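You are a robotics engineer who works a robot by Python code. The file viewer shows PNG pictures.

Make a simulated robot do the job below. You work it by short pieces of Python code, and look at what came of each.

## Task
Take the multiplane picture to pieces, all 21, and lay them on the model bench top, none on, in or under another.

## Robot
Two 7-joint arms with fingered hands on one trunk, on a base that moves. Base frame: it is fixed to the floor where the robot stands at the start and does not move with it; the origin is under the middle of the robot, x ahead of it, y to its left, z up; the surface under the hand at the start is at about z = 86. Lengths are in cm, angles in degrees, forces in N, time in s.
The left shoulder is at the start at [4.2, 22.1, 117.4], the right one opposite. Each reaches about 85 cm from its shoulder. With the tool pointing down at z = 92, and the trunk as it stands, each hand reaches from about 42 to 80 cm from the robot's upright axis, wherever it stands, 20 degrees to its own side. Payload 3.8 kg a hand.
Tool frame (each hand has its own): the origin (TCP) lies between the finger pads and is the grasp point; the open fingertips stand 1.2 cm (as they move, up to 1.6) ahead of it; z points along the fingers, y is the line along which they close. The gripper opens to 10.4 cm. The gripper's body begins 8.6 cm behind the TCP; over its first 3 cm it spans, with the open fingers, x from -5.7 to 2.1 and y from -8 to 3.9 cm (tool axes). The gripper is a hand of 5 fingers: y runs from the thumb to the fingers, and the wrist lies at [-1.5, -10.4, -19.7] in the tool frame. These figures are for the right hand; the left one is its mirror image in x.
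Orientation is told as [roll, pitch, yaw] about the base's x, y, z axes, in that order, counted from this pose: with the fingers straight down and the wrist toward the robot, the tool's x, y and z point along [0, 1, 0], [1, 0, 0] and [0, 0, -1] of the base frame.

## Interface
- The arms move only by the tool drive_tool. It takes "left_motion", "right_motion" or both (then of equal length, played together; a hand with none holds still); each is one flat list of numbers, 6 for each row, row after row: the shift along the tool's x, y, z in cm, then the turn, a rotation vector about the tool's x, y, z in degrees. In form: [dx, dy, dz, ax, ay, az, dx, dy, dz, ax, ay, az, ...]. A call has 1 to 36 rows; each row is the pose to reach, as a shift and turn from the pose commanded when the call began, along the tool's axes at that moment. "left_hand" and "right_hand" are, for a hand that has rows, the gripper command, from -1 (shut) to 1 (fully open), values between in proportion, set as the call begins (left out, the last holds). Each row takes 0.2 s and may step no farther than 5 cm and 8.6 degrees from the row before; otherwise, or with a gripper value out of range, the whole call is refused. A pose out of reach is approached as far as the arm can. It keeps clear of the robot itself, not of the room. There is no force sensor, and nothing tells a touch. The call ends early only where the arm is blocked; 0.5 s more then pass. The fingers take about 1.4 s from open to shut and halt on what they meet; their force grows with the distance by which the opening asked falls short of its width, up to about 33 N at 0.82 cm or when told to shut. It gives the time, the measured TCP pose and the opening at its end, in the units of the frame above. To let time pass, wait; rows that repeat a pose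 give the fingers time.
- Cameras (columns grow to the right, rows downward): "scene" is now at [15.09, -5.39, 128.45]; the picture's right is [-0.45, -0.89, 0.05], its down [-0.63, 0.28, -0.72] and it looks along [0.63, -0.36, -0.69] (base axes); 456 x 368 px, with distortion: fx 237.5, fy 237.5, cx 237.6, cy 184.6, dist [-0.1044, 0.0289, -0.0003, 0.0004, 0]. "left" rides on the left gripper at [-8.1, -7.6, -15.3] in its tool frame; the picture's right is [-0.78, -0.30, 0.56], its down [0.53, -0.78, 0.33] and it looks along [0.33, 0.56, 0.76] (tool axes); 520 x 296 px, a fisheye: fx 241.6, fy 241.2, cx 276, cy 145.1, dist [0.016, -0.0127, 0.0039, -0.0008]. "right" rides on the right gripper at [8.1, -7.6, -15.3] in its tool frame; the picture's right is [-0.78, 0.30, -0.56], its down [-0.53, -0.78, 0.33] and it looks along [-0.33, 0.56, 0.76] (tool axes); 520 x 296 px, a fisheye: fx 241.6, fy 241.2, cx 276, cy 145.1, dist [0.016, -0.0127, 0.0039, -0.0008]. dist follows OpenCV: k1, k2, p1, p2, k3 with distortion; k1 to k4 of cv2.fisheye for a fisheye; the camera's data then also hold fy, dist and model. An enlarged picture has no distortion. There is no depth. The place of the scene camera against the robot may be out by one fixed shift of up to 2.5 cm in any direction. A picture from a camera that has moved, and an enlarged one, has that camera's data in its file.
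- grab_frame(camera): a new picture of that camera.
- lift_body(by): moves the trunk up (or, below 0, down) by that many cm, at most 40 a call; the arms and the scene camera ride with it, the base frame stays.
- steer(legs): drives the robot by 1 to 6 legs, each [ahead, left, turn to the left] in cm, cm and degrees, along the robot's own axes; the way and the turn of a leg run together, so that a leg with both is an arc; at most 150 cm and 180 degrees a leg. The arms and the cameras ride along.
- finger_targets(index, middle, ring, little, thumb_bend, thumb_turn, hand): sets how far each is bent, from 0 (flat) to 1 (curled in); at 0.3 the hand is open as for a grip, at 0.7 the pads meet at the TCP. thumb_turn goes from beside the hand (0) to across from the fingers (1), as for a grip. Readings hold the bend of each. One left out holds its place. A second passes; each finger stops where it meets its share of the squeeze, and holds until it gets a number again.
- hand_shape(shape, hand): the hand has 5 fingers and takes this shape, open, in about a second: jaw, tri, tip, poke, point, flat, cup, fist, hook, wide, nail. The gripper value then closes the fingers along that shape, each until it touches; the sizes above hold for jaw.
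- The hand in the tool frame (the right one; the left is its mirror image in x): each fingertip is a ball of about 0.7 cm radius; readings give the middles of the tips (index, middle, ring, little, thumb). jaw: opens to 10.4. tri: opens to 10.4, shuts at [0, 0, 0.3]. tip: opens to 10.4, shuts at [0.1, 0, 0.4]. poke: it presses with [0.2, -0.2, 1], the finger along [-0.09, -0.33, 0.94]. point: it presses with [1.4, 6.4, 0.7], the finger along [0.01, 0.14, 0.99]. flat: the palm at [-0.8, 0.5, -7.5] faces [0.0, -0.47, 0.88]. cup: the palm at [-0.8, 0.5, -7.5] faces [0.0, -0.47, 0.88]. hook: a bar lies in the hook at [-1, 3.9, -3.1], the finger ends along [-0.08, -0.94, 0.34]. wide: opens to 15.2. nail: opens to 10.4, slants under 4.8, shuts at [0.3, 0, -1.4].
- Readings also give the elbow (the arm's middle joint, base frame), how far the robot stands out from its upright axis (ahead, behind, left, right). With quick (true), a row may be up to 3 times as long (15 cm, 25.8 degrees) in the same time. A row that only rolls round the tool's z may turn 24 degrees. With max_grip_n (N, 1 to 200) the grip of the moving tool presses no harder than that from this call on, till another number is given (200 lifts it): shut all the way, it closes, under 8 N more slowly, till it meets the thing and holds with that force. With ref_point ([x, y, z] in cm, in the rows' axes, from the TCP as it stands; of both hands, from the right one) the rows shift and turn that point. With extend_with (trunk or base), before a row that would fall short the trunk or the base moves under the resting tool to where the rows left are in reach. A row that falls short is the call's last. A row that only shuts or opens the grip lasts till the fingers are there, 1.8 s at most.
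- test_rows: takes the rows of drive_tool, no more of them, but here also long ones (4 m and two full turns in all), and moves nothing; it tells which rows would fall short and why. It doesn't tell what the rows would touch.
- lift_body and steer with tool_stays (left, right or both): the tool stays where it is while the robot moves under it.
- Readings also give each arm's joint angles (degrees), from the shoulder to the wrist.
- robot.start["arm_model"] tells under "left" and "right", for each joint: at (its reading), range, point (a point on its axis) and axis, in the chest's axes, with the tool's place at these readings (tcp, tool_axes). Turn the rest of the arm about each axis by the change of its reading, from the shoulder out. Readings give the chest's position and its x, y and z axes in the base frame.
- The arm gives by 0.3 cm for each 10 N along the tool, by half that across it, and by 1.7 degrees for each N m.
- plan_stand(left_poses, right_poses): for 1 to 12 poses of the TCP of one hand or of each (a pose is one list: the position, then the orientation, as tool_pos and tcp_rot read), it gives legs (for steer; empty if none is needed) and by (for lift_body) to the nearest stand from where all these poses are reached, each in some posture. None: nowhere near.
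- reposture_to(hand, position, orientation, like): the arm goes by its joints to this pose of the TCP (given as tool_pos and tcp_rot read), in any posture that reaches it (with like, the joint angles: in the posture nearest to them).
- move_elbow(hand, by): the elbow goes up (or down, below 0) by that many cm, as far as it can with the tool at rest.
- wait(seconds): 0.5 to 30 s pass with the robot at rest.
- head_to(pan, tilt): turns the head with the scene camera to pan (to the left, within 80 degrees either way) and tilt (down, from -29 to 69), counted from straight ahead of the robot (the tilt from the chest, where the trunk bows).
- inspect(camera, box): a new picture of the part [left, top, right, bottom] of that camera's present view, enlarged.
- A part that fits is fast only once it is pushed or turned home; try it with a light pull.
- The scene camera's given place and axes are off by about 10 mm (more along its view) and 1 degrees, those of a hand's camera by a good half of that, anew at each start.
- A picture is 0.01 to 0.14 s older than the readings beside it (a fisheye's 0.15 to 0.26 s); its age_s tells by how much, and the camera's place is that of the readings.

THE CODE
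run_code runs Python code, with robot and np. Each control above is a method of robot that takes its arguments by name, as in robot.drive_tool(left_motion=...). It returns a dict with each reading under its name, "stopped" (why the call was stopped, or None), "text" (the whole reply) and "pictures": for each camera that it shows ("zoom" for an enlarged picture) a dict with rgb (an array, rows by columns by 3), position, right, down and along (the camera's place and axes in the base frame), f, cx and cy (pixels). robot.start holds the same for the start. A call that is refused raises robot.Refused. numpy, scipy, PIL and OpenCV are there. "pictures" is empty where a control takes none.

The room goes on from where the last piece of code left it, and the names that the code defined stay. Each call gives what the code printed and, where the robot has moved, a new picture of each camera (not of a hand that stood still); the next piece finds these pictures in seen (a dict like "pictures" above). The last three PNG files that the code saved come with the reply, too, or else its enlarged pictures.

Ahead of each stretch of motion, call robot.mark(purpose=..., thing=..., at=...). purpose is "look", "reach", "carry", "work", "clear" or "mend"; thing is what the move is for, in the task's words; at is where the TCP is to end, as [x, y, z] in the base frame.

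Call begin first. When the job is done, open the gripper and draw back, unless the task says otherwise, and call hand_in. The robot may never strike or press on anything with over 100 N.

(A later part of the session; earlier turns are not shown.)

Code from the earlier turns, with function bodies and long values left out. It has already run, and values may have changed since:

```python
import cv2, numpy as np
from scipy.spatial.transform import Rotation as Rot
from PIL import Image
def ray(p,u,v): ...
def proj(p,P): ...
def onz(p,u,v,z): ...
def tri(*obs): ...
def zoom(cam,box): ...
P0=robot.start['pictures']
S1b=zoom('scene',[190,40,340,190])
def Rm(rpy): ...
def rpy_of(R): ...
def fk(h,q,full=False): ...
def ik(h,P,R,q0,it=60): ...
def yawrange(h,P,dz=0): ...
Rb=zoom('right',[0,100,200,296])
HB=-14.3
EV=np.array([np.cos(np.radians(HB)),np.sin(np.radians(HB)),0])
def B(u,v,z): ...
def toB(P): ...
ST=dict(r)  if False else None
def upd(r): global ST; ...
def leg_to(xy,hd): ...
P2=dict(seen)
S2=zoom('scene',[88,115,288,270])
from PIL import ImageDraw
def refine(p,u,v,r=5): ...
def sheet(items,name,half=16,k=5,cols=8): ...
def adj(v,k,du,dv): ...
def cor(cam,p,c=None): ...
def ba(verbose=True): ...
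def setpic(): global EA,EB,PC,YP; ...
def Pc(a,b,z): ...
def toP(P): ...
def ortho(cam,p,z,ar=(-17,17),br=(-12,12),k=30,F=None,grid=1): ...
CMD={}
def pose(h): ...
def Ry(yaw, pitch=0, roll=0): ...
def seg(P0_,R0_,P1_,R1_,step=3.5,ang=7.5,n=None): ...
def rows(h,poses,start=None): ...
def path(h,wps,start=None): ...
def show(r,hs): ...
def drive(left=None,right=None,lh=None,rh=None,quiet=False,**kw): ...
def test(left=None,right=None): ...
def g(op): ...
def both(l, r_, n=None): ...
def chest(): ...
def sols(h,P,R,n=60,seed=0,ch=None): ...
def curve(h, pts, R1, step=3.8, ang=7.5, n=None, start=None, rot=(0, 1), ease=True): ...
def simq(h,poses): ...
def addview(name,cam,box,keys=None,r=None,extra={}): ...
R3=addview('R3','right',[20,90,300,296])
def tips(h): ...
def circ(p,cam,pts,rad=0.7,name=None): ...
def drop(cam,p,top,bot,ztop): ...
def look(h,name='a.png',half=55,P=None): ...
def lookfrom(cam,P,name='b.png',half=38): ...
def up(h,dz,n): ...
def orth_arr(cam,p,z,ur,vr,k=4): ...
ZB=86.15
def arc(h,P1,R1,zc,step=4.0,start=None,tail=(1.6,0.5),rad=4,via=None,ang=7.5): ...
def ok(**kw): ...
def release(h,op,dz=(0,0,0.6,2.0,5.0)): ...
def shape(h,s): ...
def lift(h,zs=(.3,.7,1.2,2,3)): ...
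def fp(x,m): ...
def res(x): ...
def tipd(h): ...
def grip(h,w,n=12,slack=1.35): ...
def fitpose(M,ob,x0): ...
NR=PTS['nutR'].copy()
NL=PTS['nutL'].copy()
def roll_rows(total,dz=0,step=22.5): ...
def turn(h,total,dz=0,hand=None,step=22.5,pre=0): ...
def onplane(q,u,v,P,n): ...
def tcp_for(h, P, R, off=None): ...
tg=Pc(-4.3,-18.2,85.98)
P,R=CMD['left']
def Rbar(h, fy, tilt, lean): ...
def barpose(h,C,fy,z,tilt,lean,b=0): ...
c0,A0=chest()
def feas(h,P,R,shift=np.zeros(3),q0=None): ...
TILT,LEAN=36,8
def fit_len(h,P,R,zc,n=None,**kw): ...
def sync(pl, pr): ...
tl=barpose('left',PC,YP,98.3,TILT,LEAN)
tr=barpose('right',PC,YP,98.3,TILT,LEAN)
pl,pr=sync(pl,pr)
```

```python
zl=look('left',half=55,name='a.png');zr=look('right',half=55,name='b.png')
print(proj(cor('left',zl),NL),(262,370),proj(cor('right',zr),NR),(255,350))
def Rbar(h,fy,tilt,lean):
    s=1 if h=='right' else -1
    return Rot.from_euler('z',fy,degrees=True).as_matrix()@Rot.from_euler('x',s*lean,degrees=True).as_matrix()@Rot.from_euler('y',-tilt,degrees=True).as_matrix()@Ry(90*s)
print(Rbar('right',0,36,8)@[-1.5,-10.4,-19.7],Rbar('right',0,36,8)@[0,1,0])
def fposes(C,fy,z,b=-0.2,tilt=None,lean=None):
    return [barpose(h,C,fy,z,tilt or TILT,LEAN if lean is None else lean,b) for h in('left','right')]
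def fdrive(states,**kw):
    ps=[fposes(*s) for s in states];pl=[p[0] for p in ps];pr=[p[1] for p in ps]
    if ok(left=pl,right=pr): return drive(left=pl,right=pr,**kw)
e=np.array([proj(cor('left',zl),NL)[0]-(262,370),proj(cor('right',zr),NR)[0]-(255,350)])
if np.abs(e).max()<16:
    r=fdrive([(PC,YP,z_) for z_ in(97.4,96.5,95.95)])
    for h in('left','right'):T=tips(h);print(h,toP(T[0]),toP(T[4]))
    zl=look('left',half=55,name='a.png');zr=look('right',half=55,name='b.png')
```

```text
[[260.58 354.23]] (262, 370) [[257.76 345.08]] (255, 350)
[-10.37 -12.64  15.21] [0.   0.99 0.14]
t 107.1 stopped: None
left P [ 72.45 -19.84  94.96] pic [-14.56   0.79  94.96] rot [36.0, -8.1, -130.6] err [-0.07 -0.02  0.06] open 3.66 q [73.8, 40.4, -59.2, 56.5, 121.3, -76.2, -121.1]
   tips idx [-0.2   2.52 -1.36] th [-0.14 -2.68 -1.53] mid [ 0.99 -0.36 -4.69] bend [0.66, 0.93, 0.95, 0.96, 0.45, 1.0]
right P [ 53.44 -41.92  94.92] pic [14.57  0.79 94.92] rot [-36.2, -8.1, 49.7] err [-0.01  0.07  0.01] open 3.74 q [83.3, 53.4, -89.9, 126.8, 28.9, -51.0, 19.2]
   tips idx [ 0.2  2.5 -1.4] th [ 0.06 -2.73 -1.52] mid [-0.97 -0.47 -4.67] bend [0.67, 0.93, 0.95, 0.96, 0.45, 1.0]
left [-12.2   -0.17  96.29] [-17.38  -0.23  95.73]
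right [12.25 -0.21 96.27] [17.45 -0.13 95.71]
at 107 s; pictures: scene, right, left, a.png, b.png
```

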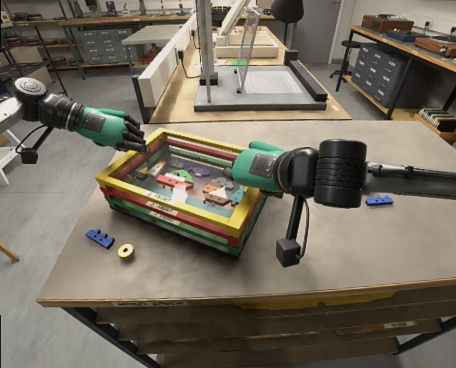

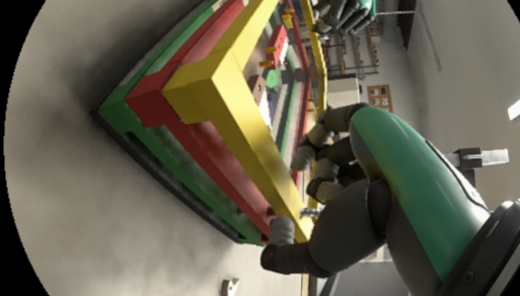

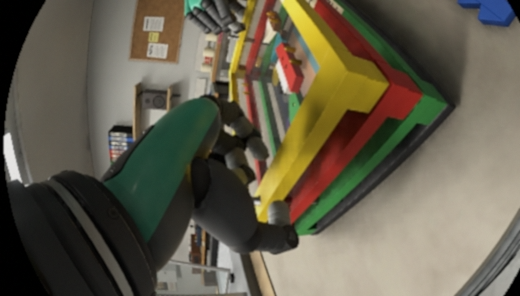

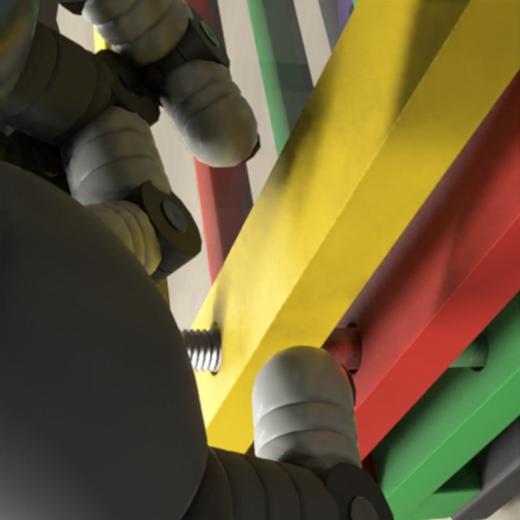

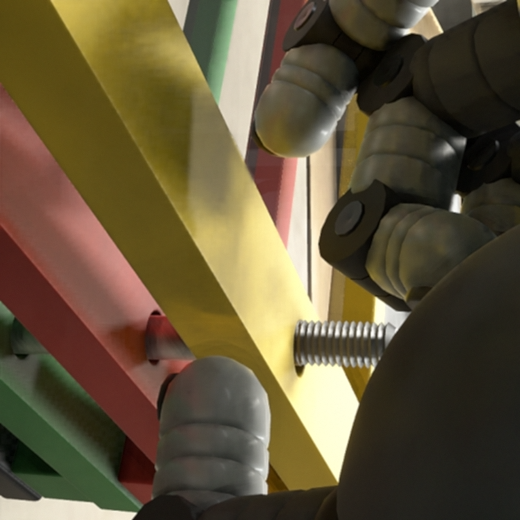

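```python
def grip2(w=2.3,n=22):
    r=drive(left=[CMD['left']],right=[CMD['right']],lh=-1,rh=-1,max_grip_n=n,quiet=True)
    for i in range(3):
        d=[tipd('left'),tipd('right')]
        if max(d)<w+1.3:break
        print('still',d);r=upd(robot.wait(seconds=0.6))
        if max(abs(d[0]-tipd('left')),abs(d[1]-tipd('right')))<.04:break
    show(r,['left','right'])
    for h in('left','right'):T=tips(h);print(h,toP(T[0]),toP(T[4]),round(tipd(h),2))
r=fdrive([(PC,YP,95.8)],quiet=True)
grip2()
zl=look('left',half=55,name='a.png');zr=look('right',half=55,name='b.png')
```

```text
t 108.8 stopped: None
left P [ 72.34 -19.89  94.81] pic [-14.45   0.74  94.81] rot [36.0, -8.1, -130.6] err [-0.18 -0.07  0.06] open 1.89 q [73.8, 40.4, -59.1, 56.4, 121.3, -76.2, -121.2]
   tips idx [-0.36  1.44 -1.36] th [-0.2  -2.01 -1.54] mid [ 0.99 -0.36 -4.69] bend [0.73, 0.93, 0.95, 0.96, 0.5, 1.0]
right P [ 53.38 -41.91  94.9 ] pic [14.61  0.74 94.9 ] rot [-36.1, -8.2, 49.7] err [-0.07  0.08  0.14] open 1.96 q [83.1, 53.4, -89.9, 126.9, 28.6, -51.0, 19.4]
   tips idx [ 0.28  1.45 -1.42] th [ 0.29 -2.06 -1.52] mid [-0.97 -0.47 -4.67] bend [0.73, 0.93, 0.95, 0.96, 0.5, 1.0]
left [-13.15  -0.35  95.89] [-16.6   -0.34  95.64] 3.46
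right [13.32 -0.33 96.08] [16.8  -0.37 95.65] 3.51
at 109 s; pictures: scene, right, left, a.png, b.png
```

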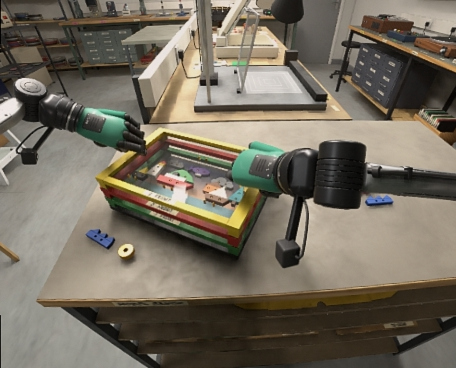

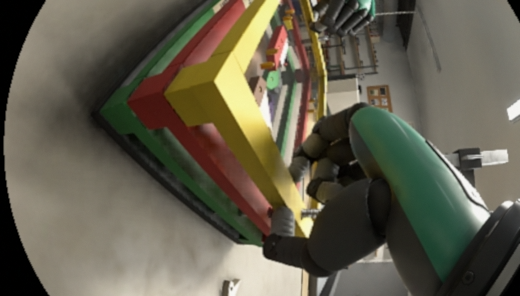

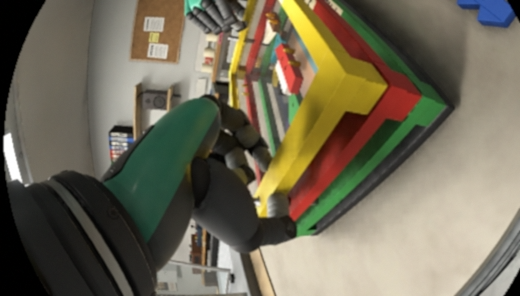

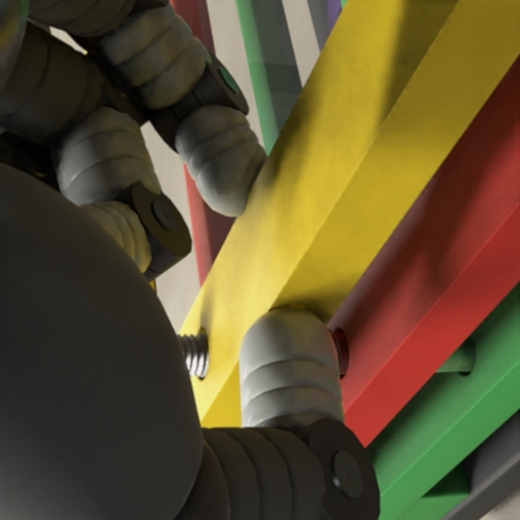

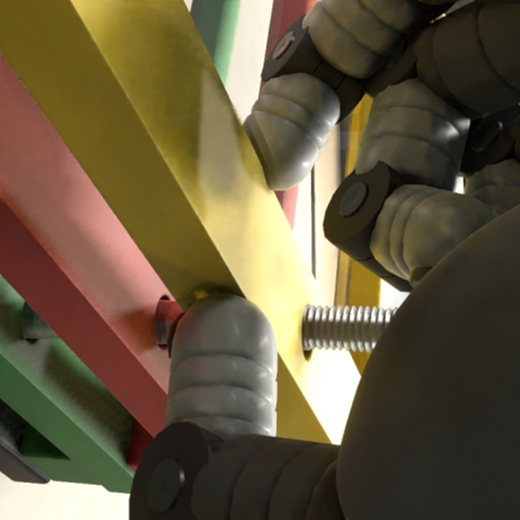

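```python
robot.mark(purpose='work',thing='yellow frame 3',at=list(CMD['right'][0]+[0,0,6]))
r=fdrive([(PC,YP,95.8+d) for d in(.05,.2,.5,.9,1.4)])
for h in('left','right'):T=tips(h);print(h,toP(T[0]),toP(T[4]),round(tipd(h),2))
zl=look('left',half=55,name='a.png');zr=look('right',half=55,name='b.png');zs_=lookfrom('scene',Pc(0,0,95),name='c.png',half=90)
```

```text
t 110.3 stopped: None
left P [ 72.49 -19.77  96.01] pic [-14.64   0.77  96.01] rot [36.0, -7.8, -130.7] err [-0.03  0.05 -0.14] open 1.39 q [74.7, 40.8, -58.8, 57.2, 120.8, -76.9, -119.7]
   tips idx [-0.42  1.45 -1.32] th [-0.24 -1.81 -1.33] mid [ 0.85 -0.3  -5.8 ] bend [0.73, 1.0, 1.0, 1.0, 0.5, 1.0]
right P [ 53.23 -41.84  96.06] pic [14.65  0.58 96.06] rot [-35.8, -7.7, 49.3] err [-0.22  0.15 -0.1 ] open 1.47 q [84.6, 53.6, -89.0, 127.5, 31.8, -52.2, 18.3]
   tips idx [ 0.33  1.4  -1.39] th [ 0.15 -1.76 -1.44] mid [-0.91 -0.26 -5.83] bend [0.73, 1.0, 1.0, 1.0, 0.5, 1.0]
left [-13.32  -0.34  97.02] [-16.56  -0.21  96.69] 3.26
right [13.39 -0.5  97.17] [16.54 -0.38 96.89] 3.17
at 110 s; pictures: scene, right, left, a.png, b.png, c.png
```

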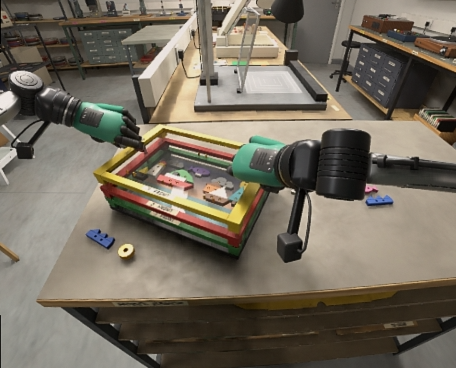

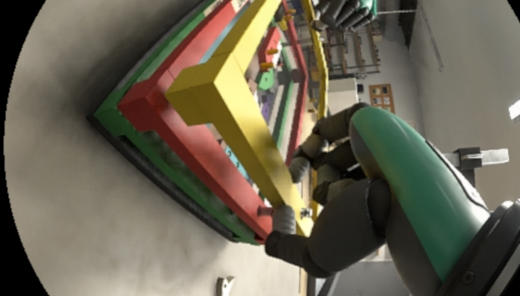

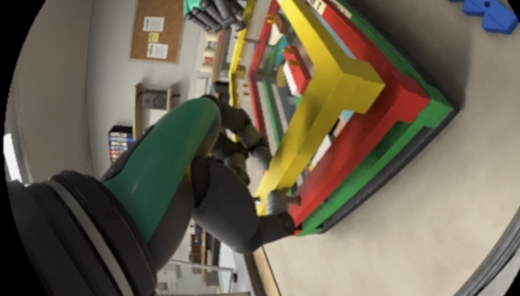

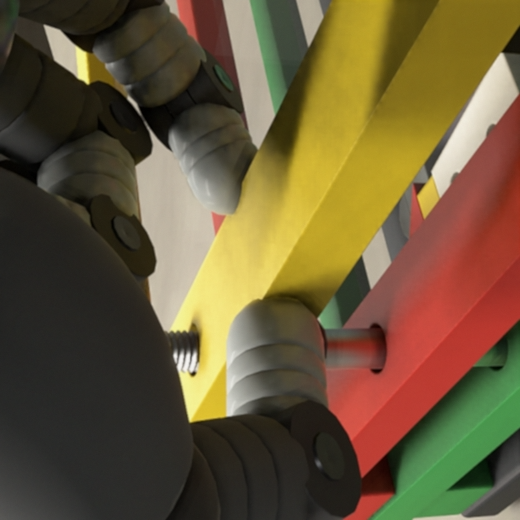

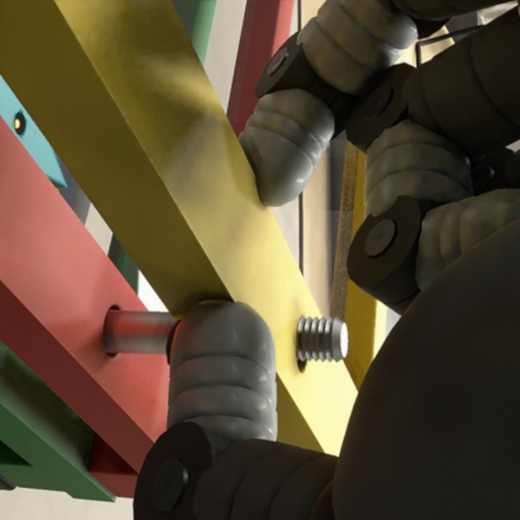

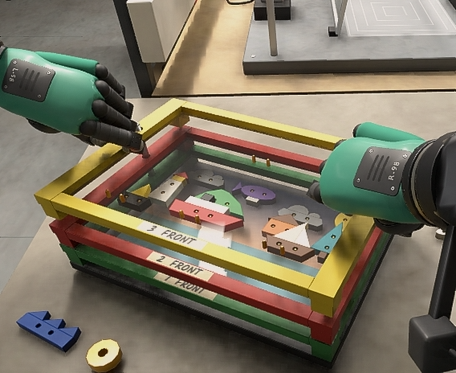

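```python
r=fdrive([(PC,YP,95.8+d) for d in(1.9,2.5,3.2,4.2,5.3,6.2)])
for h in('left','right'):T=tips(h);print(h,toP(T[0]),toP(T[4]),round(tipd(h),2))
zs_=lookfrom('scene',Pc(0,0,98),name='c.png',half=90)
```

```text
t 112.0 stopped: None
left P [ 72.55 -19.98 101.02] pic [-14.52   0.95 101.02] rot [35.9, -7.8, -130.8] err [ 0.03 -0.16  0.07] open 1.38 q [79.5, 41.4, -59.1, 58.3, 121.4, -79.2, -115.5]
   tips idx [-0.42  1.45 -1.32] th [-0.24 -1.81 -1.33] mid [ 0.85 -0.3  -5.8 ] bend [0.73, 1.0, 1.0, 1.0, 0.5, 1.0]
right P [ 53.39 -41.99 100.74] pic [ 14.66   0.8  100.74] rot [-35.9, -7.7, 49.4] err [-0.06  0.   -0.22] open 1.47 q [91.0, 54.1, -86.8, 128.6, 40.8, -54.8, 15.4]
   tips idx [ 0.33  1.4  -1.39] th [ 0.15 -1.76 -1.44] mid [-0.97 -0.11 -5.9 ] bend [0.73, 1.0, 1.0, 1.0, 0.5, 1.0]
left [-13.2   -0.16 102.03] [-16.44  -0.02 101.7 ] 3.26
right [ 13.4   -0.29 101.85] [ 16.55  -0.16 101.57] 3.17
at 112 s; pictures: scene, right, left, c.png
```

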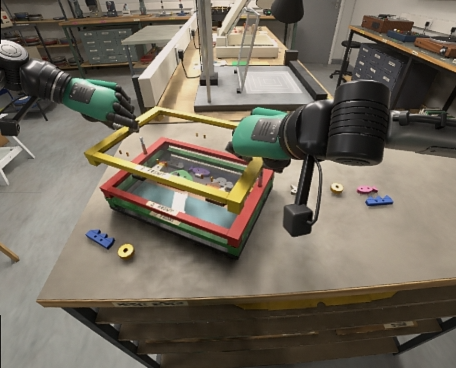

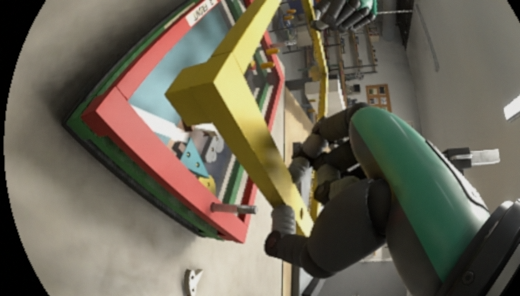

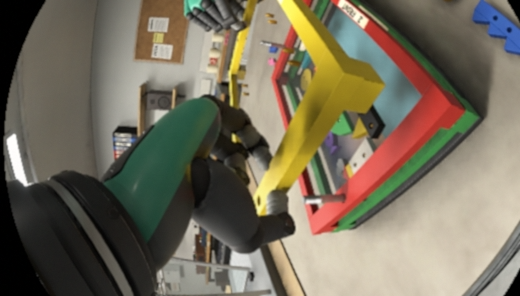

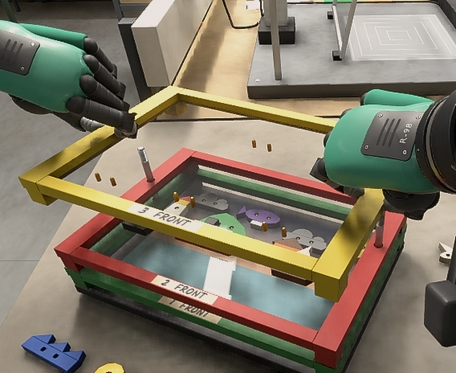

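```python
def floorview(cam,p,z,k=4):
    return ortho(cam,p,z,(40,200),(-110,70),k=k,F=B,grid=10)
floorview('right',Rb,0).save('a.png');floorview('right',P2['right'],0).save('b.png')
Image.fromarray(cv2.resize(P0['right']['rgb'],None,fx=2,fy=2,interpolation=cv2.INTER_CUBIC)).save('c.png')
for z_ in(0,40,75,90):print(z_,[toB(onz(cor('right',Rb),*uv,z_)).round(0) for uv in[(331,372),(303,430),(355,515),(294,441)]])
```

```text
0 [array([256.,  45.,   0.]), array([217., -23.,   0.]), array([320., -54.,   0.]), array([207., -34.,   0.])]
40 [array([188.,  28.,  40.]), array([161., -20.,  40.]), array([233., -41.,  40.]), array([154., -27.,  40.])]
75 [array([129.,  12.,  75.]), array([112., -17.,  75.]), array([157., -30.,  75.]), array([108., -21.,  75.])]
90 [array([104.,   6.,  90.]), array([ 92., -16.,  90.]), array([124., -25.,  90.]), array([ 88., -19.,  90.])]
at 112 s; pictures: a.png, b.png, c.png
```

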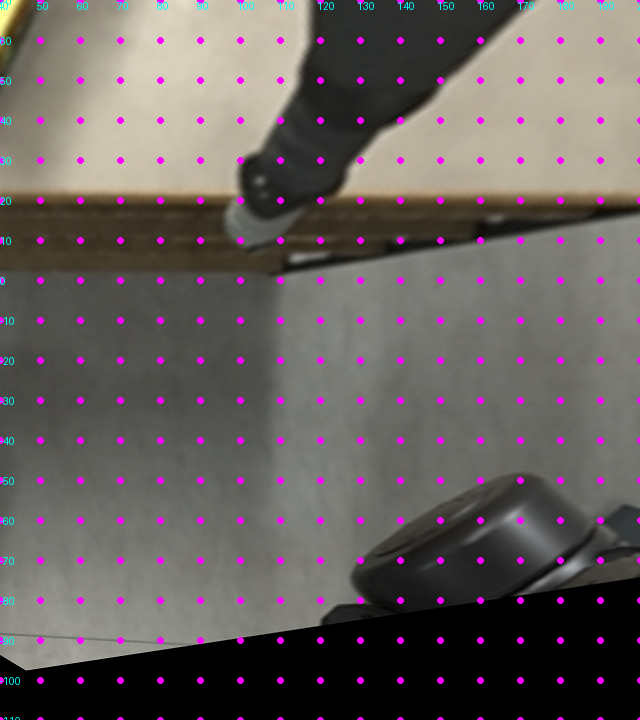

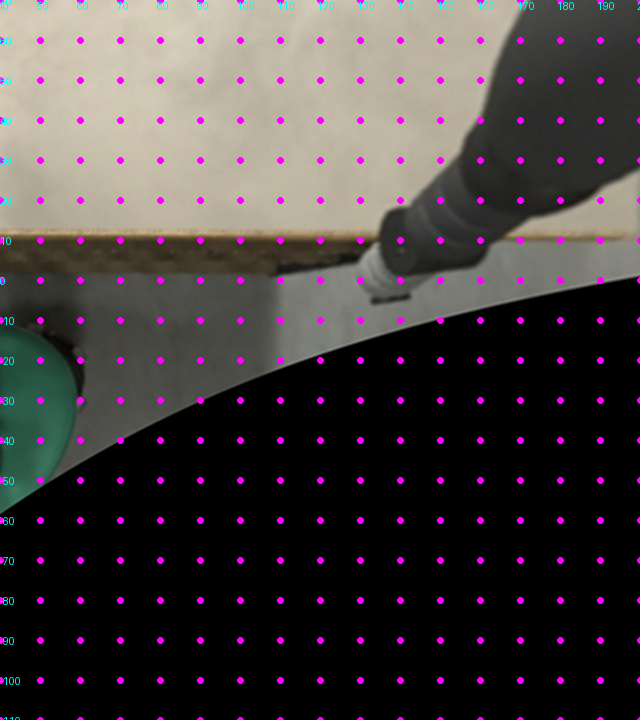

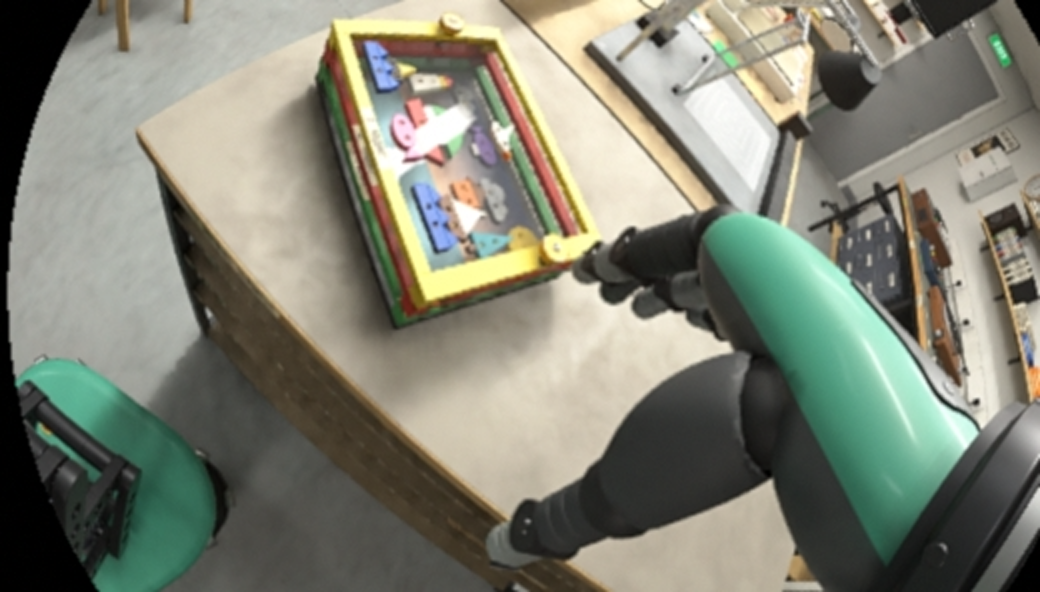

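```python
def base_T():
    x,y,h=ST['robot x, y, heading'];return np.array([x,y,0]),Rot.from_euler('z',h,degrees=True).as_matrix()
def steer_to(u,v,hd=HB):
    old={h:pose(h) for h in CMD};leg=leg_to(B(u,v,0),hd);r=upd(robot.steer(legs=[leg]))
    new={h:pose(h) for h in CMD}
    # rigid motion of the base from the two hands' readings
    dy=np.mean([np.degrees(Rot.from_matrix(new[h][1]@old[h][1].T).as_rotvec()[2]) for h in CMD]);Rz=Rot.from_euler('z',dy,degrees=True).as_matrix()
    t=np.mean([new[h][0]-Rz@old[h][0] for h in CMD],0);t[2]=0
    for h in CMD:CMD[h]=(Rz@CMD[h][0]+t,Rz@CMD[h][1])
    x,y,hh=r['robot x, y, heading'];print('leg',np.round(leg,1),'at',toB([x,y,0]),hh,r['stopped'],r['time'],'dy',round(dy,2));return Rz,t,dy
def fpath(s0,s1,zc,step=3.2,tail=(1.5,.6,.2)):
    (C0,y0,z0),(C1,y1,z1)=s0,s1
    p=arc('right',np.r_[C1[:2],z1],Ry(y1),zc,step=step,start=(np.r_[C0[:2],z0],Ry(y0)),tail=tail,rad=6,ang=5)
    return [(P,rpy_of(R)[2],P[2]) for P,R in p]
robot.mark(purpose='carry',thing='yellow frame 3',at=list(fposes(B(92.8,39,0),HB,88.7)[1][0]))
Rz,t,dy=steer_to(91,-31)
s0=(Rz@PC+t,YP+dy,102.0);print(toB(s0[0]),[ (fposes(*s0)[i][0]-CMD[h][0]) for i,h in enumerate(('left','right'))])
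sts=fpath(s0,(B(92.8,39,0),HB,89.6),102,tail=None)
print([toB(s[0]).round(1).tolist() for s in sts])
r=fdrive(sts)
print(tipd('left'),tipd('right'))
zs_=lookfrom('scene',B(92.8,39,88),name='c.png',half=90)
```

```text
leg [  2.  -58.1   0.3] at [ 91.04 -30.63   0.  ] -13.9 None 115.9 dy 0.46
[83.54 25.24  0.  ] [array([0., 0., 0.]), array([0., 0., 0.])]
[[85.2, 27.7, 102.0], [86.9, 30.2, 102.0], [88.5, 32.6, 102.0], [90.2, 35.1, 101.9], [91.7, 37.4, 100.9], [92.6, 38.7, 98.5], [92.8, 39.0, 95.5], [92.8, 39.0, 92.6], [92.8, 39.0, 89.6]]
t 118.2 stopped: None
left P [ 65.68 -85.19  88.61] pic [39.37 38.3  88.61] rot [35.8, -7.6, -104.0] err [0.1  0.1  0.06] open 1.39 q [70.7, 29.2, -64.3, 54.4, 107.2, -44.8, -98.9]
   tips idx [-0.42  1.45 -1.32] th [-0.23 -1.84 -1.41] mid [ 0.85 -0.3  -5.8 ] bend [0.73, 1.0, 1.0, 1.0, 0.5, 1.0]
right P [  58.48 -113.72   88.45] pic [65.69 51.47 88.45] rot [-36.0, -7.8, 75.6] err [ 0.11 -0.08 -0.11] open 1.39 q [74.4, 34.8, -72.9, 53.4, 120.7, -43.9, -106.4]
   tips idx [ 0.31  1.57 -1.31] th [ 0.15 -1.76 -1.44] mid [-0.97 -0.11 -5.9 ] bend [0.73, 1.0, 1.0, 1.0, 0.5, 1.0]
3.2967104816771524 3.3363752786519685
at 118 s; pictures: scene, right, left, c.png
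```

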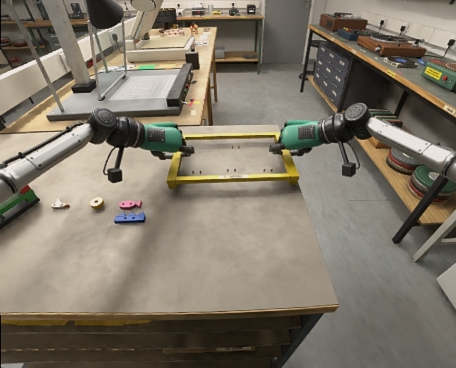

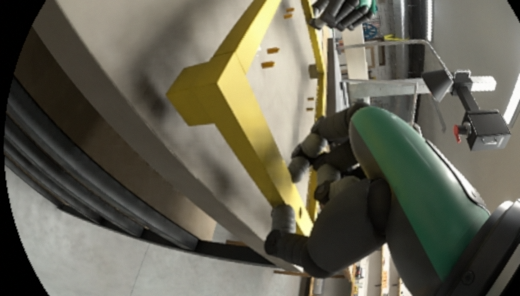

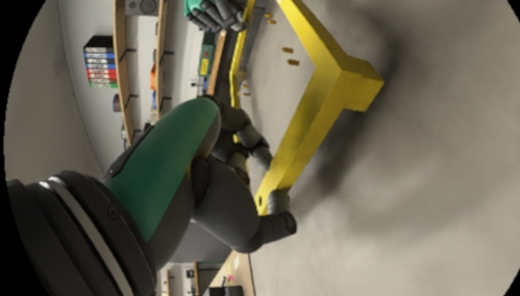

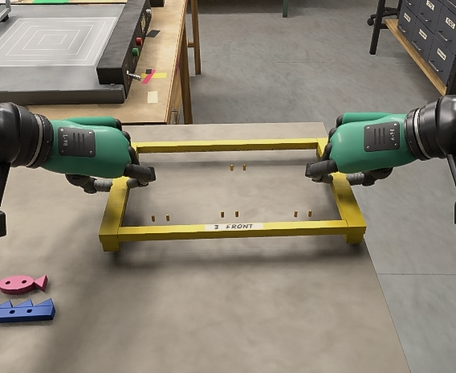

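```python
q=cor('scene',zs_)
ed=[toB(onz(q,*uv,ZB)) for uv in[(370,258),(402,350),(323,123)]];print(ed)
cs=[toB(onz(q,*uv,89.85)) for uv in[(366,226),(99,235)]];print(cs)
q=cor('scene',seen['scene']);print([toB(onz(q,*uv,ZB)) for uv in[(338,305),(3,312),(128,218),(130,205),(97,203),(60,204)]])
if ed[0][0]-cs[0][0]>0.6:
    C=B(92.8,39,0)
    r=fdrive([(C,HB,89.1),(C,HB,88.8),(C,HB,88.65)])
    zl=lookfrom('left',B(78,29,87),half=55,name='a.png');zr=lookfrom('right',B(108,29,87),half=55,name='b.png')
```

```text
[array([109.58,  26.59,  86.15]), array([109.54,  13.12,  86.15]), array([109.67,  60.78,  86.15])]
[array([108.83,  28.33,  89.85]), array([77.11, 27.96, 89.85])]
[array([109.46,  -0.63,  86.15]), array([53.05, -0.29, 86.15]), array([69.02, 19.93, 86.15]), array([68.34, 23.92, 86.15]), array([59.88, 24.82, 86.15]), array([50.41, 24.75, 86.15])]
t 118.9 stopped: None
left P [ 65.5  -85.42  87.8 ] pic [39.66 38.32 87.8 ] rot [36.1, -7.9, -104.3] err [-0.08 -0.13  0.2 ] open 1.4 q [69.8, 28.5, -63.6, 53.2, 107.5, -44.6, -100.4]
   tips idx [-0.42  1.45 -1.32] th [-0.23 -1.84 -1.41] mid [ 0.85 -0.3  -5.8 ] bend [0.73, 1.0, 1.0, 1.0, 0.5, 1.0]
right P [  58.42 -113.69   87.86] pic [65.71 51.4  87.86] rot [-36.3, -8.0, 75.6] err [ 0.05 -0.05  0.25] open 1.39 q [73.6, 34.2, -72.3, 52.3, 120.8, -43.7, -107.5]
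   tips idx [ 0.31  1.57 -1.31] th [ 0.15 -1.76 -1.44] mid [-0.97 -0.11 -5.9 ] bend [0.73, 1.0, 1.0, 1.0, 0.5, 1.0]
at 119 s; pictures: scene, right, left, a.png, b.png
```

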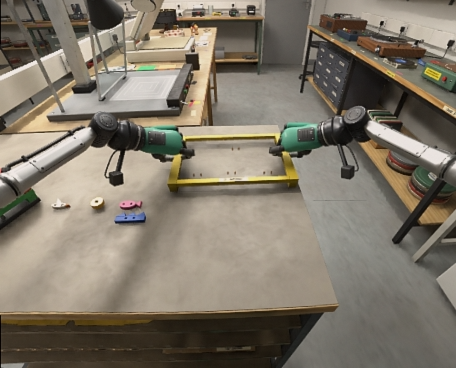

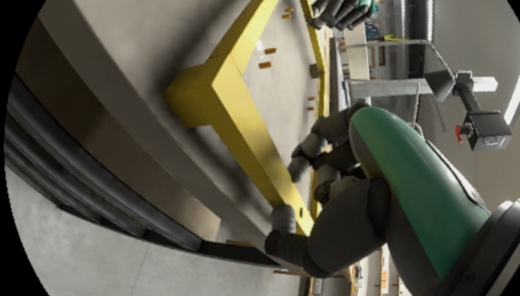

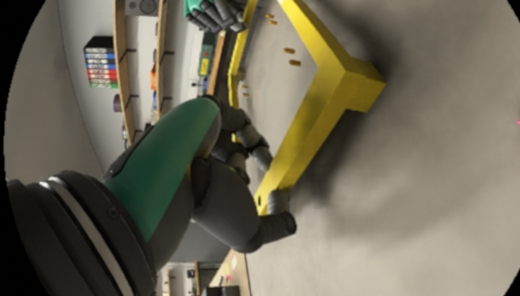

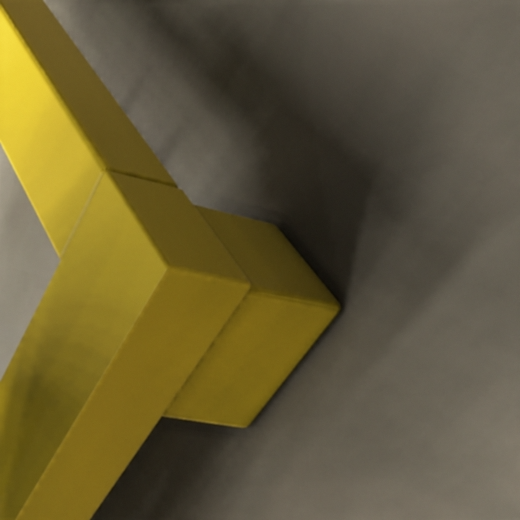

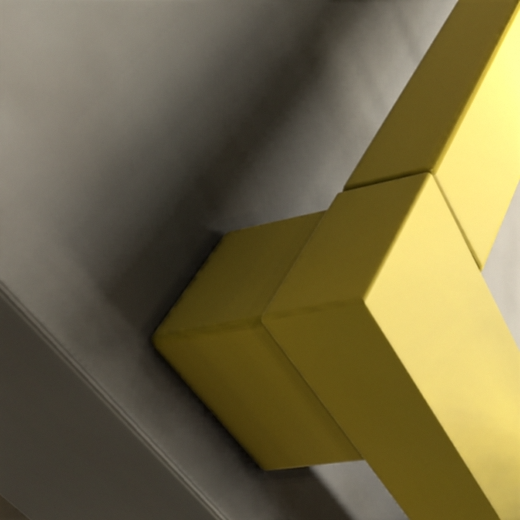

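```python
robot.mark(purpose='clear',thing='yellow frame 3',at=list(CMD['right'][0]+[0,0,4]))
C=B(92.8,39,0)
r=fdrive([(C,HB,z_) for z_ in(88.85,88.85,88.85,88.85,89.3,90.5,92.5)],lh=g(3.8),rh=g(3.8))
ortho('right',R3,93.36,(-15,15),(-10,3),k=36).save('a.png');ortho('right',R3,90.56,(-15,15),(-5,8),k=36).save('b.png');ortho('right',R3,88.58,(-15,15),(0,11),k=36).save('c.png')
```

```text
t 120.8 stopped: None
left P [ 65.35 -85.21  91.51] pic [39.6  38.07 91.51] rot [35.9, -7.9, -104.1] err [-0.23  0.08  0.06] open 3.77 q [74.1, 31.3, -66.8, 57.7, 107.9, -45.2, -94.9]
   tips idx [-0.06  2.76 -1.3 ] th [-0.09 -2.72 -1.42] mid [ 0.9  -0.37 -4.79] bend [0.65, 0.93, 0.95, 0.96, 0.45, 1.0]
right P [  58.41 -113.51   91.32] pic [65.58 51.28 91.32] rot [-36.0, -7.7, 75.6] err [ 0.04  0.13 -0.14] open 3.74 q [77.5, 36.8, -74.4, 57.2, 119.5, -44.4, -101.6]
   tips idx [ 0.11  2.66 -1.23] th [ 0.09 -2.76 -1.51] mid [-0.89 -0.39 -4.69] bend [0.66, 0.93, 0.95, 0.96, 0.44, 1.0]
at 121 s; pictures: scene, right, left, a.png, b.png, c.png
```

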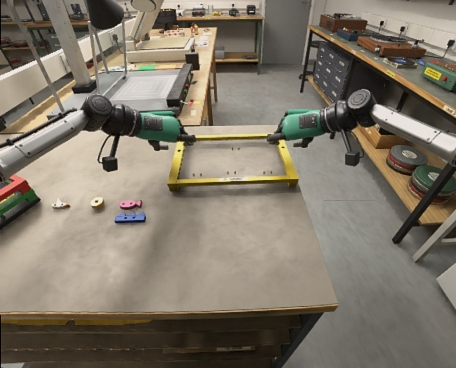

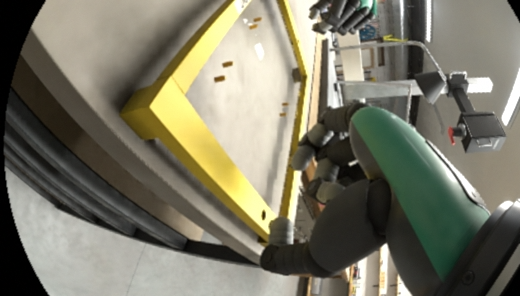

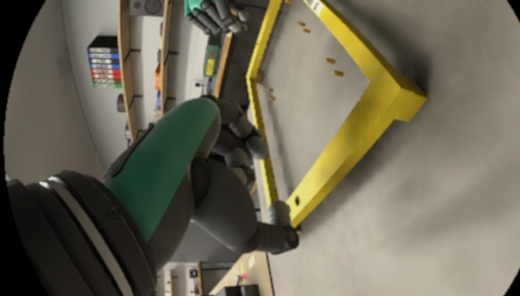

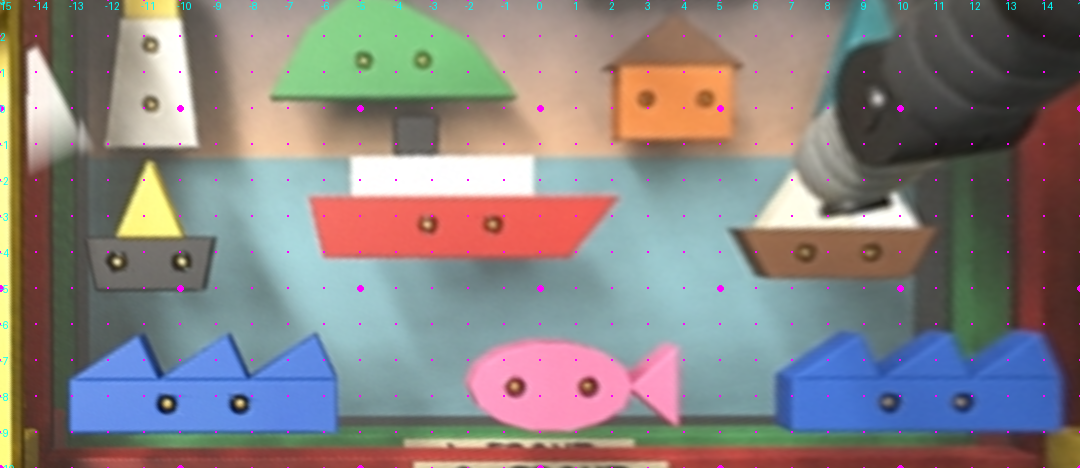

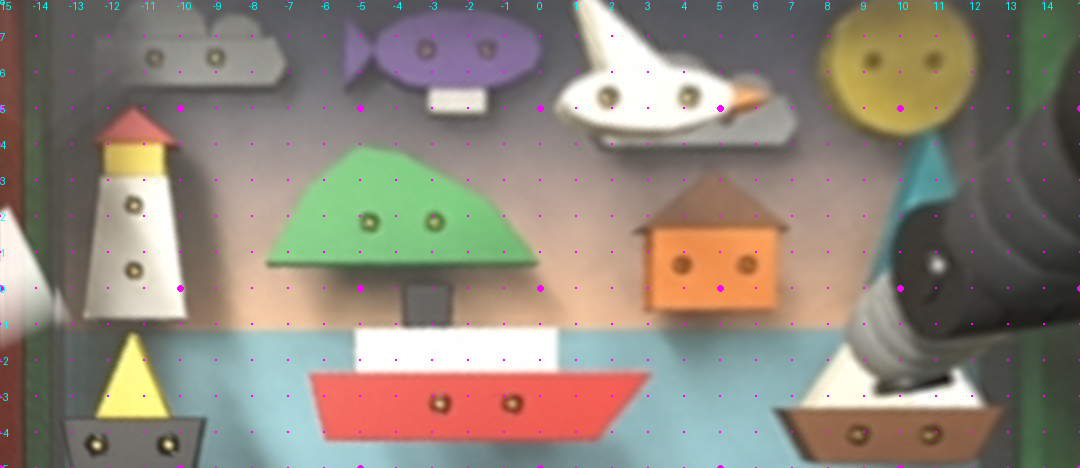

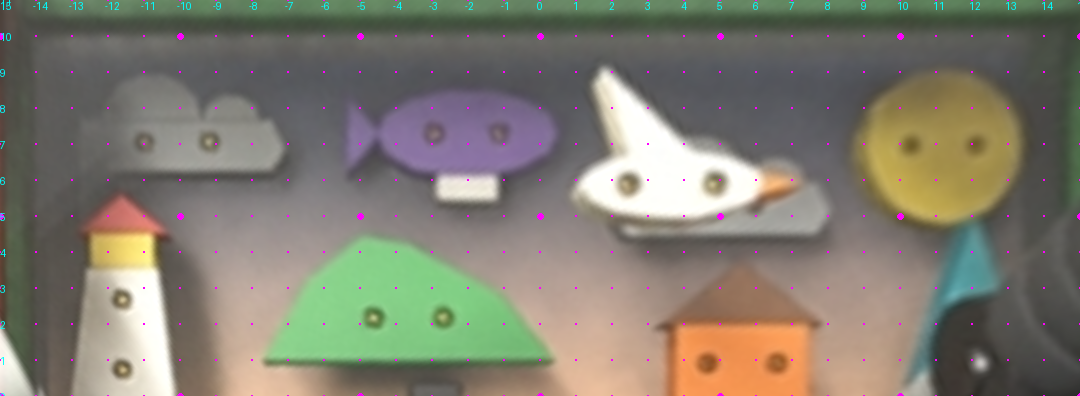

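```python
def Rg(dyaw,pitch=0,tilt=0):
    # grip frame relative to the picture; tilt leans the wrist toward the picture's front
    return Rot.from_rotvec(EA*np.radians(tilt)).as_matrix()@Ry(YP+dyaw,pitch)
def gpose(h,a,b,zpane,dyaw,pitch=0,tilt=0,w=3.0,dz=0):
    R=Rg(dyaw,pitch,tilt)
    low=0.77*np.cos(np.radians(tilt))+0.5*abs(np.sin(np.radians(tilt)))
    zmid=zpane+low+abs(np.sin(np.radians(pitch)))*(w/2+0.5)+0.03+dz
    return tcp_for(h,Pc(a,b,zmid),R),R
ZR,ZG,ZS=92.38,89.58,87.6
gl=gpose('left',-9.8,-4.3,ZR,-17,2,w=1.5);gr=gpose('right',8.85,-2.95,ZR,55,4,w=4)
x,y,hh=ST['robot x, y, heading'];sh=np.array([x,y,0])-B(33,-33,0)
tl=(np.r_[gl[0][:2],100]+sh,gl[1]);tr=(np.r_[gr[0][:2],100]+sh,gr[1])
pl=curve('left',[CMD['left'][0]+[0,0,7],tl[0]],tl[1],ang=8.3);pr=curve('right',[CMD['right'][0]+[0,0,7],tr[0]],tr[1],ang=8.3)
pl,pr=sync(pl,pr);print(len(pl),simq('left',pl)[-1],simq('right',pr)[-1])
robot.mark(purpose='reach',thing='sailing boat figures',at=list(gr[0]))
if ok(left=pl,right=pr):
    r=drive(left=pl,right=pr,lh=g(2.8),rh=g(4.7))
    steer_to(33,-33)
    show(ST,['left','right'])
```

```text
9 [ 92.52  53.5  -80.94  93.27  90.92 -61.19  -5.     0.  ] [108.97  33.69 -99.13 107.13  74.09 -62.43  51.45   0.  ]
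t 123.9 stopped: None
left P [ 53.66 -76.86 100.03] pic [ 40.9   23.76 100.03] rot [0.1, 2.1, -57.6] err [ 0.03 -0.01  0.03] open 2.85 q [92.4, 53.1, -80.3, 92.9, 90.7, -61.9, -4.9]
   tips idx [-0.2   2.25 -1.4 ] th [-0.25 -2.24 -1.55] mid [ 0.88 -0.39 -4.72] bend [0.71, 0.93, 0.95, 0.96, 0.5, 1.0]
right P [ 42.21 -92.04  99.82] pic [59.88 24.99 99.82] rot [-0.1, 4.2, 14.2] err [-0.12  0.12 -0.18] open 4.59 q [109.1, 33.3, -99.1, 106.9, 74.2, -62.6, 51.4]
   tips idx [ 0.08  3.17 -1.33] th [ 0.07 -3.15 -1.37] mid [-0.89 -0.39 -4.69] bend [0.6, 0.93, 0.95, 0.96, 0.39, 1.0]
leg [-2.2 58.  -0.4] at [ 32.51 -33.19   0.  ] -14.4 None 127.8 dy -0.65
t 127.8 stopped: None
left P [ 65.95 -20.39 100.05] pic [ -9.9   -3.78 100.05] rot [0.0, 2.1, -58.2] err [-0.01  0.05  0.05] open 2.85 q [92.4, 53.2, -80.3, 92.9, 90.7, -61.9, -5.0]
   tips idx [-0.2   2.25 -1.4 ] th [-0.25 -2.24 -1.55] mid [ 0.88 -0.39 -4.72] bend [0.71, 0.93, 0.95, 0.96, 0.5, 1.0]
right P [ 54.41 -35.57  99.73] pic [ 9.13 -2.62 99.73] rot [-0.1, 4.1, 13.5] err [-0.08  0.06 -0.27] open 4.59 q [109.1, 33.4, -99.1, 106.9, 74.2, -62.6, 51.4]
   tips idx [ 0.08  3.17 -1.33] th [ 0.07 -3.15 -1.37] mid [-0.89 -0.39 -4.69] bend [0.6, 0.93, 0.95, 0.96, 0.39, 1.0]
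at 128 s; pictures: scene, right, left
```

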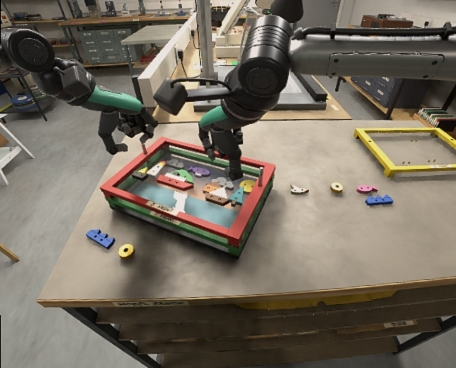

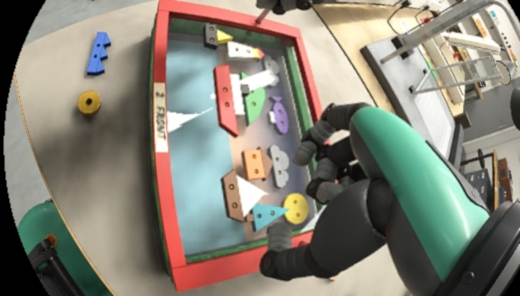

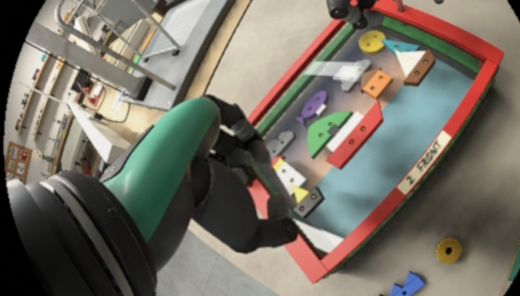

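```python
def topview(h,c,z,name,half=5,k=50,marks=()):
    p=robot.grab_frame(camera=h)['pictures'][h];q=cor(h,p)
    uv=proj(q,[Pc(c[0]+i*half,c[1]+j*half,z) for i in(-1,1) for j in(-1,1)]);H,W=p['rgb'].shape[:2]
    lo=np.maximum(uv.min(0),0);hi=np.minimum(uv.max(0),[W,H]);zp=zoom(h,[*lo,*hi])
    im=ortho(h,zp,z,(c[0]-half,c[0]+half),(c[1]-half,c[1]+half),k=k);d=ImageDraw.Draw(im)
    for P in marks:
        a,b,_=toP(P);x,y=(a-c[0]+half)*k,(c[1]+half-b)*k;d.ellipse([x-.65*k,y-.65*k,x+.65*k,y+.65*k],outline=(255,255,0))
    im.save(name);return zp
def tipsat(h,P,R): return P+np.array(ST[h+'_fingertips'])[[0,4]]@R.T
topview('left',(-10,-3),93.36,'a.png',marks=tipsat('left',*gl));topview('right',(8,-3),93.36,'b.png',marks=tipsat('right',*gr));topview('right',(-2,-3),93.36,'c.png');
```

```text
at 128 s; pictures: a.png, b.png, c.png
```

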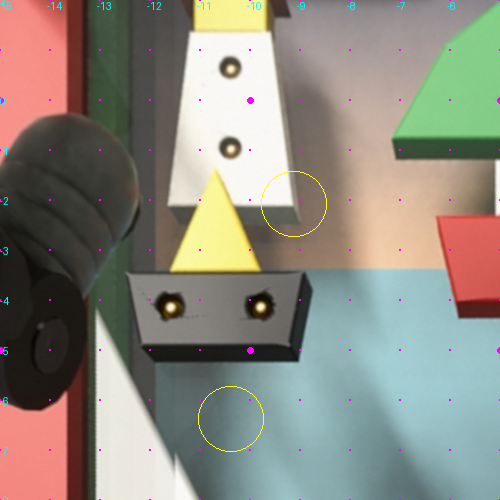

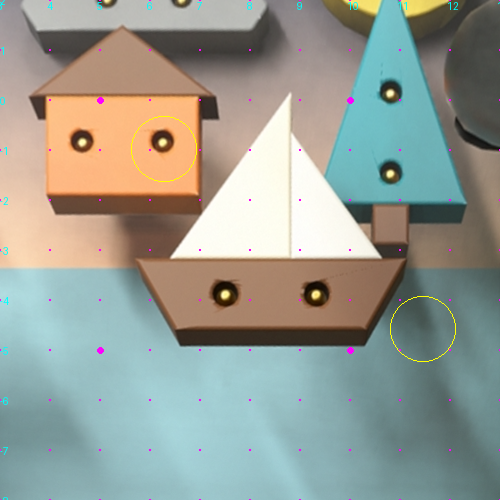

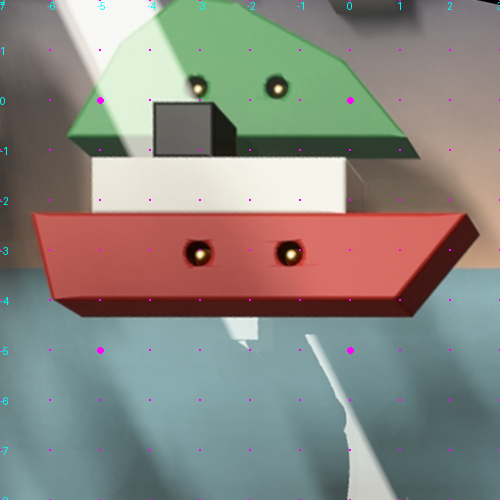

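```python
gl=gpose('left',-9.58,-3.9,ZR,-10,2,w=1.5);gr=gpose('right',7.8,-2.75,ZR,123.4,0,w=4)
def down(h,G,hover=2.0,**kw):
    P,R=G;p=curve(h,[P+[0,0,hover+1.5],P+[0,0,hover]],R,ang=8.3,step=3,rot=(0,.85));return p+[(P+[0,0,z_],R) for z_ in(hover*.45,.3,0)]
pl,pr=down('left',gl),down('right',gr)
n=len(pr)-len(pl);pl=sync(pl[:-3],pr[:-3])[0]+pl[-3:]
print(np.array([toP(p) for p,_ in pr]))
if ok(left=pl,right=pr):
    r=drive(left=pl,right=pr)
    for h in('left','right'):T=tips(h);print(h,toP(T[0]),toP(T[4]))
    look('left',half=50,name='a.png');look('right',half=55,name='b.png');lookfrom('scene',Pc(8,-3,93),name='c.png',half=30)
```

```text
[[ 8.93 -2.53 99.38]
 [ 8.74 -2.54 98.76]
 [ 8.56 -2.55 98.14]
 [ 8.38 -2.56 97.52]
 [ 8.21 -2.57 96.89]
 [ 8.05 -2.58 96.26]
 [ 7.9  -2.59 95.63]
 [ 7.76 -2.6  95.  ]
 [ 7.66 -2.61 94.36]
 [ 7.61 -2.61 93.71]
 [ 7.61 -2.61 92.61]
 [ 7.61 -2.61 92.01]
 [ 7.61 -2.61 91.71]]
t 131.3 stopped: None
left P [ 65.76 -20.22  91.7 ] pic [-9.91 -4.03 91.7 ] rot [0.2, 1.9, -50.7] err [-0.06  0.23 -0.05] open 2.85 q [84.8, 53.9, -83.9, 95.6, 78.9, -52.5, 6.7]
   tips idx [-0.21  2.07 -1.41] th [-0.25 -2.24 -1.55] mid [ 0.88 -0.39 -4.72] bend [0.71, 0.93, 0.95, 0.96, 0.5, 1.0]
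right P [ 55.29 -34.08  91.75] pic [ 7.43 -2.92 91.75] rot [0.1, 0.1, 82.4] err [-0.12  0.34  0.04] open 4.69 q [87.9, 27.9, -87.6, 81.1, 111.0, -61.8, -51.6]
   tips idx [ 0.12  3.08 -1.38] th [ 0.09 -3.08 -1.5 ] mid [-0.89 -0.39 -4.69] bend [0.6, 0.93, 0.95, 0.96, 0.39, 1.0]
left [-9.33 -1.99 93.04] [-10.03  -6.23  93.32]
right [ 4.91 -4.71 93.12] [10.05 -1.31 93.26]
at 131 s; pictures: scene, right, left, a.png, b.png, c.png
```

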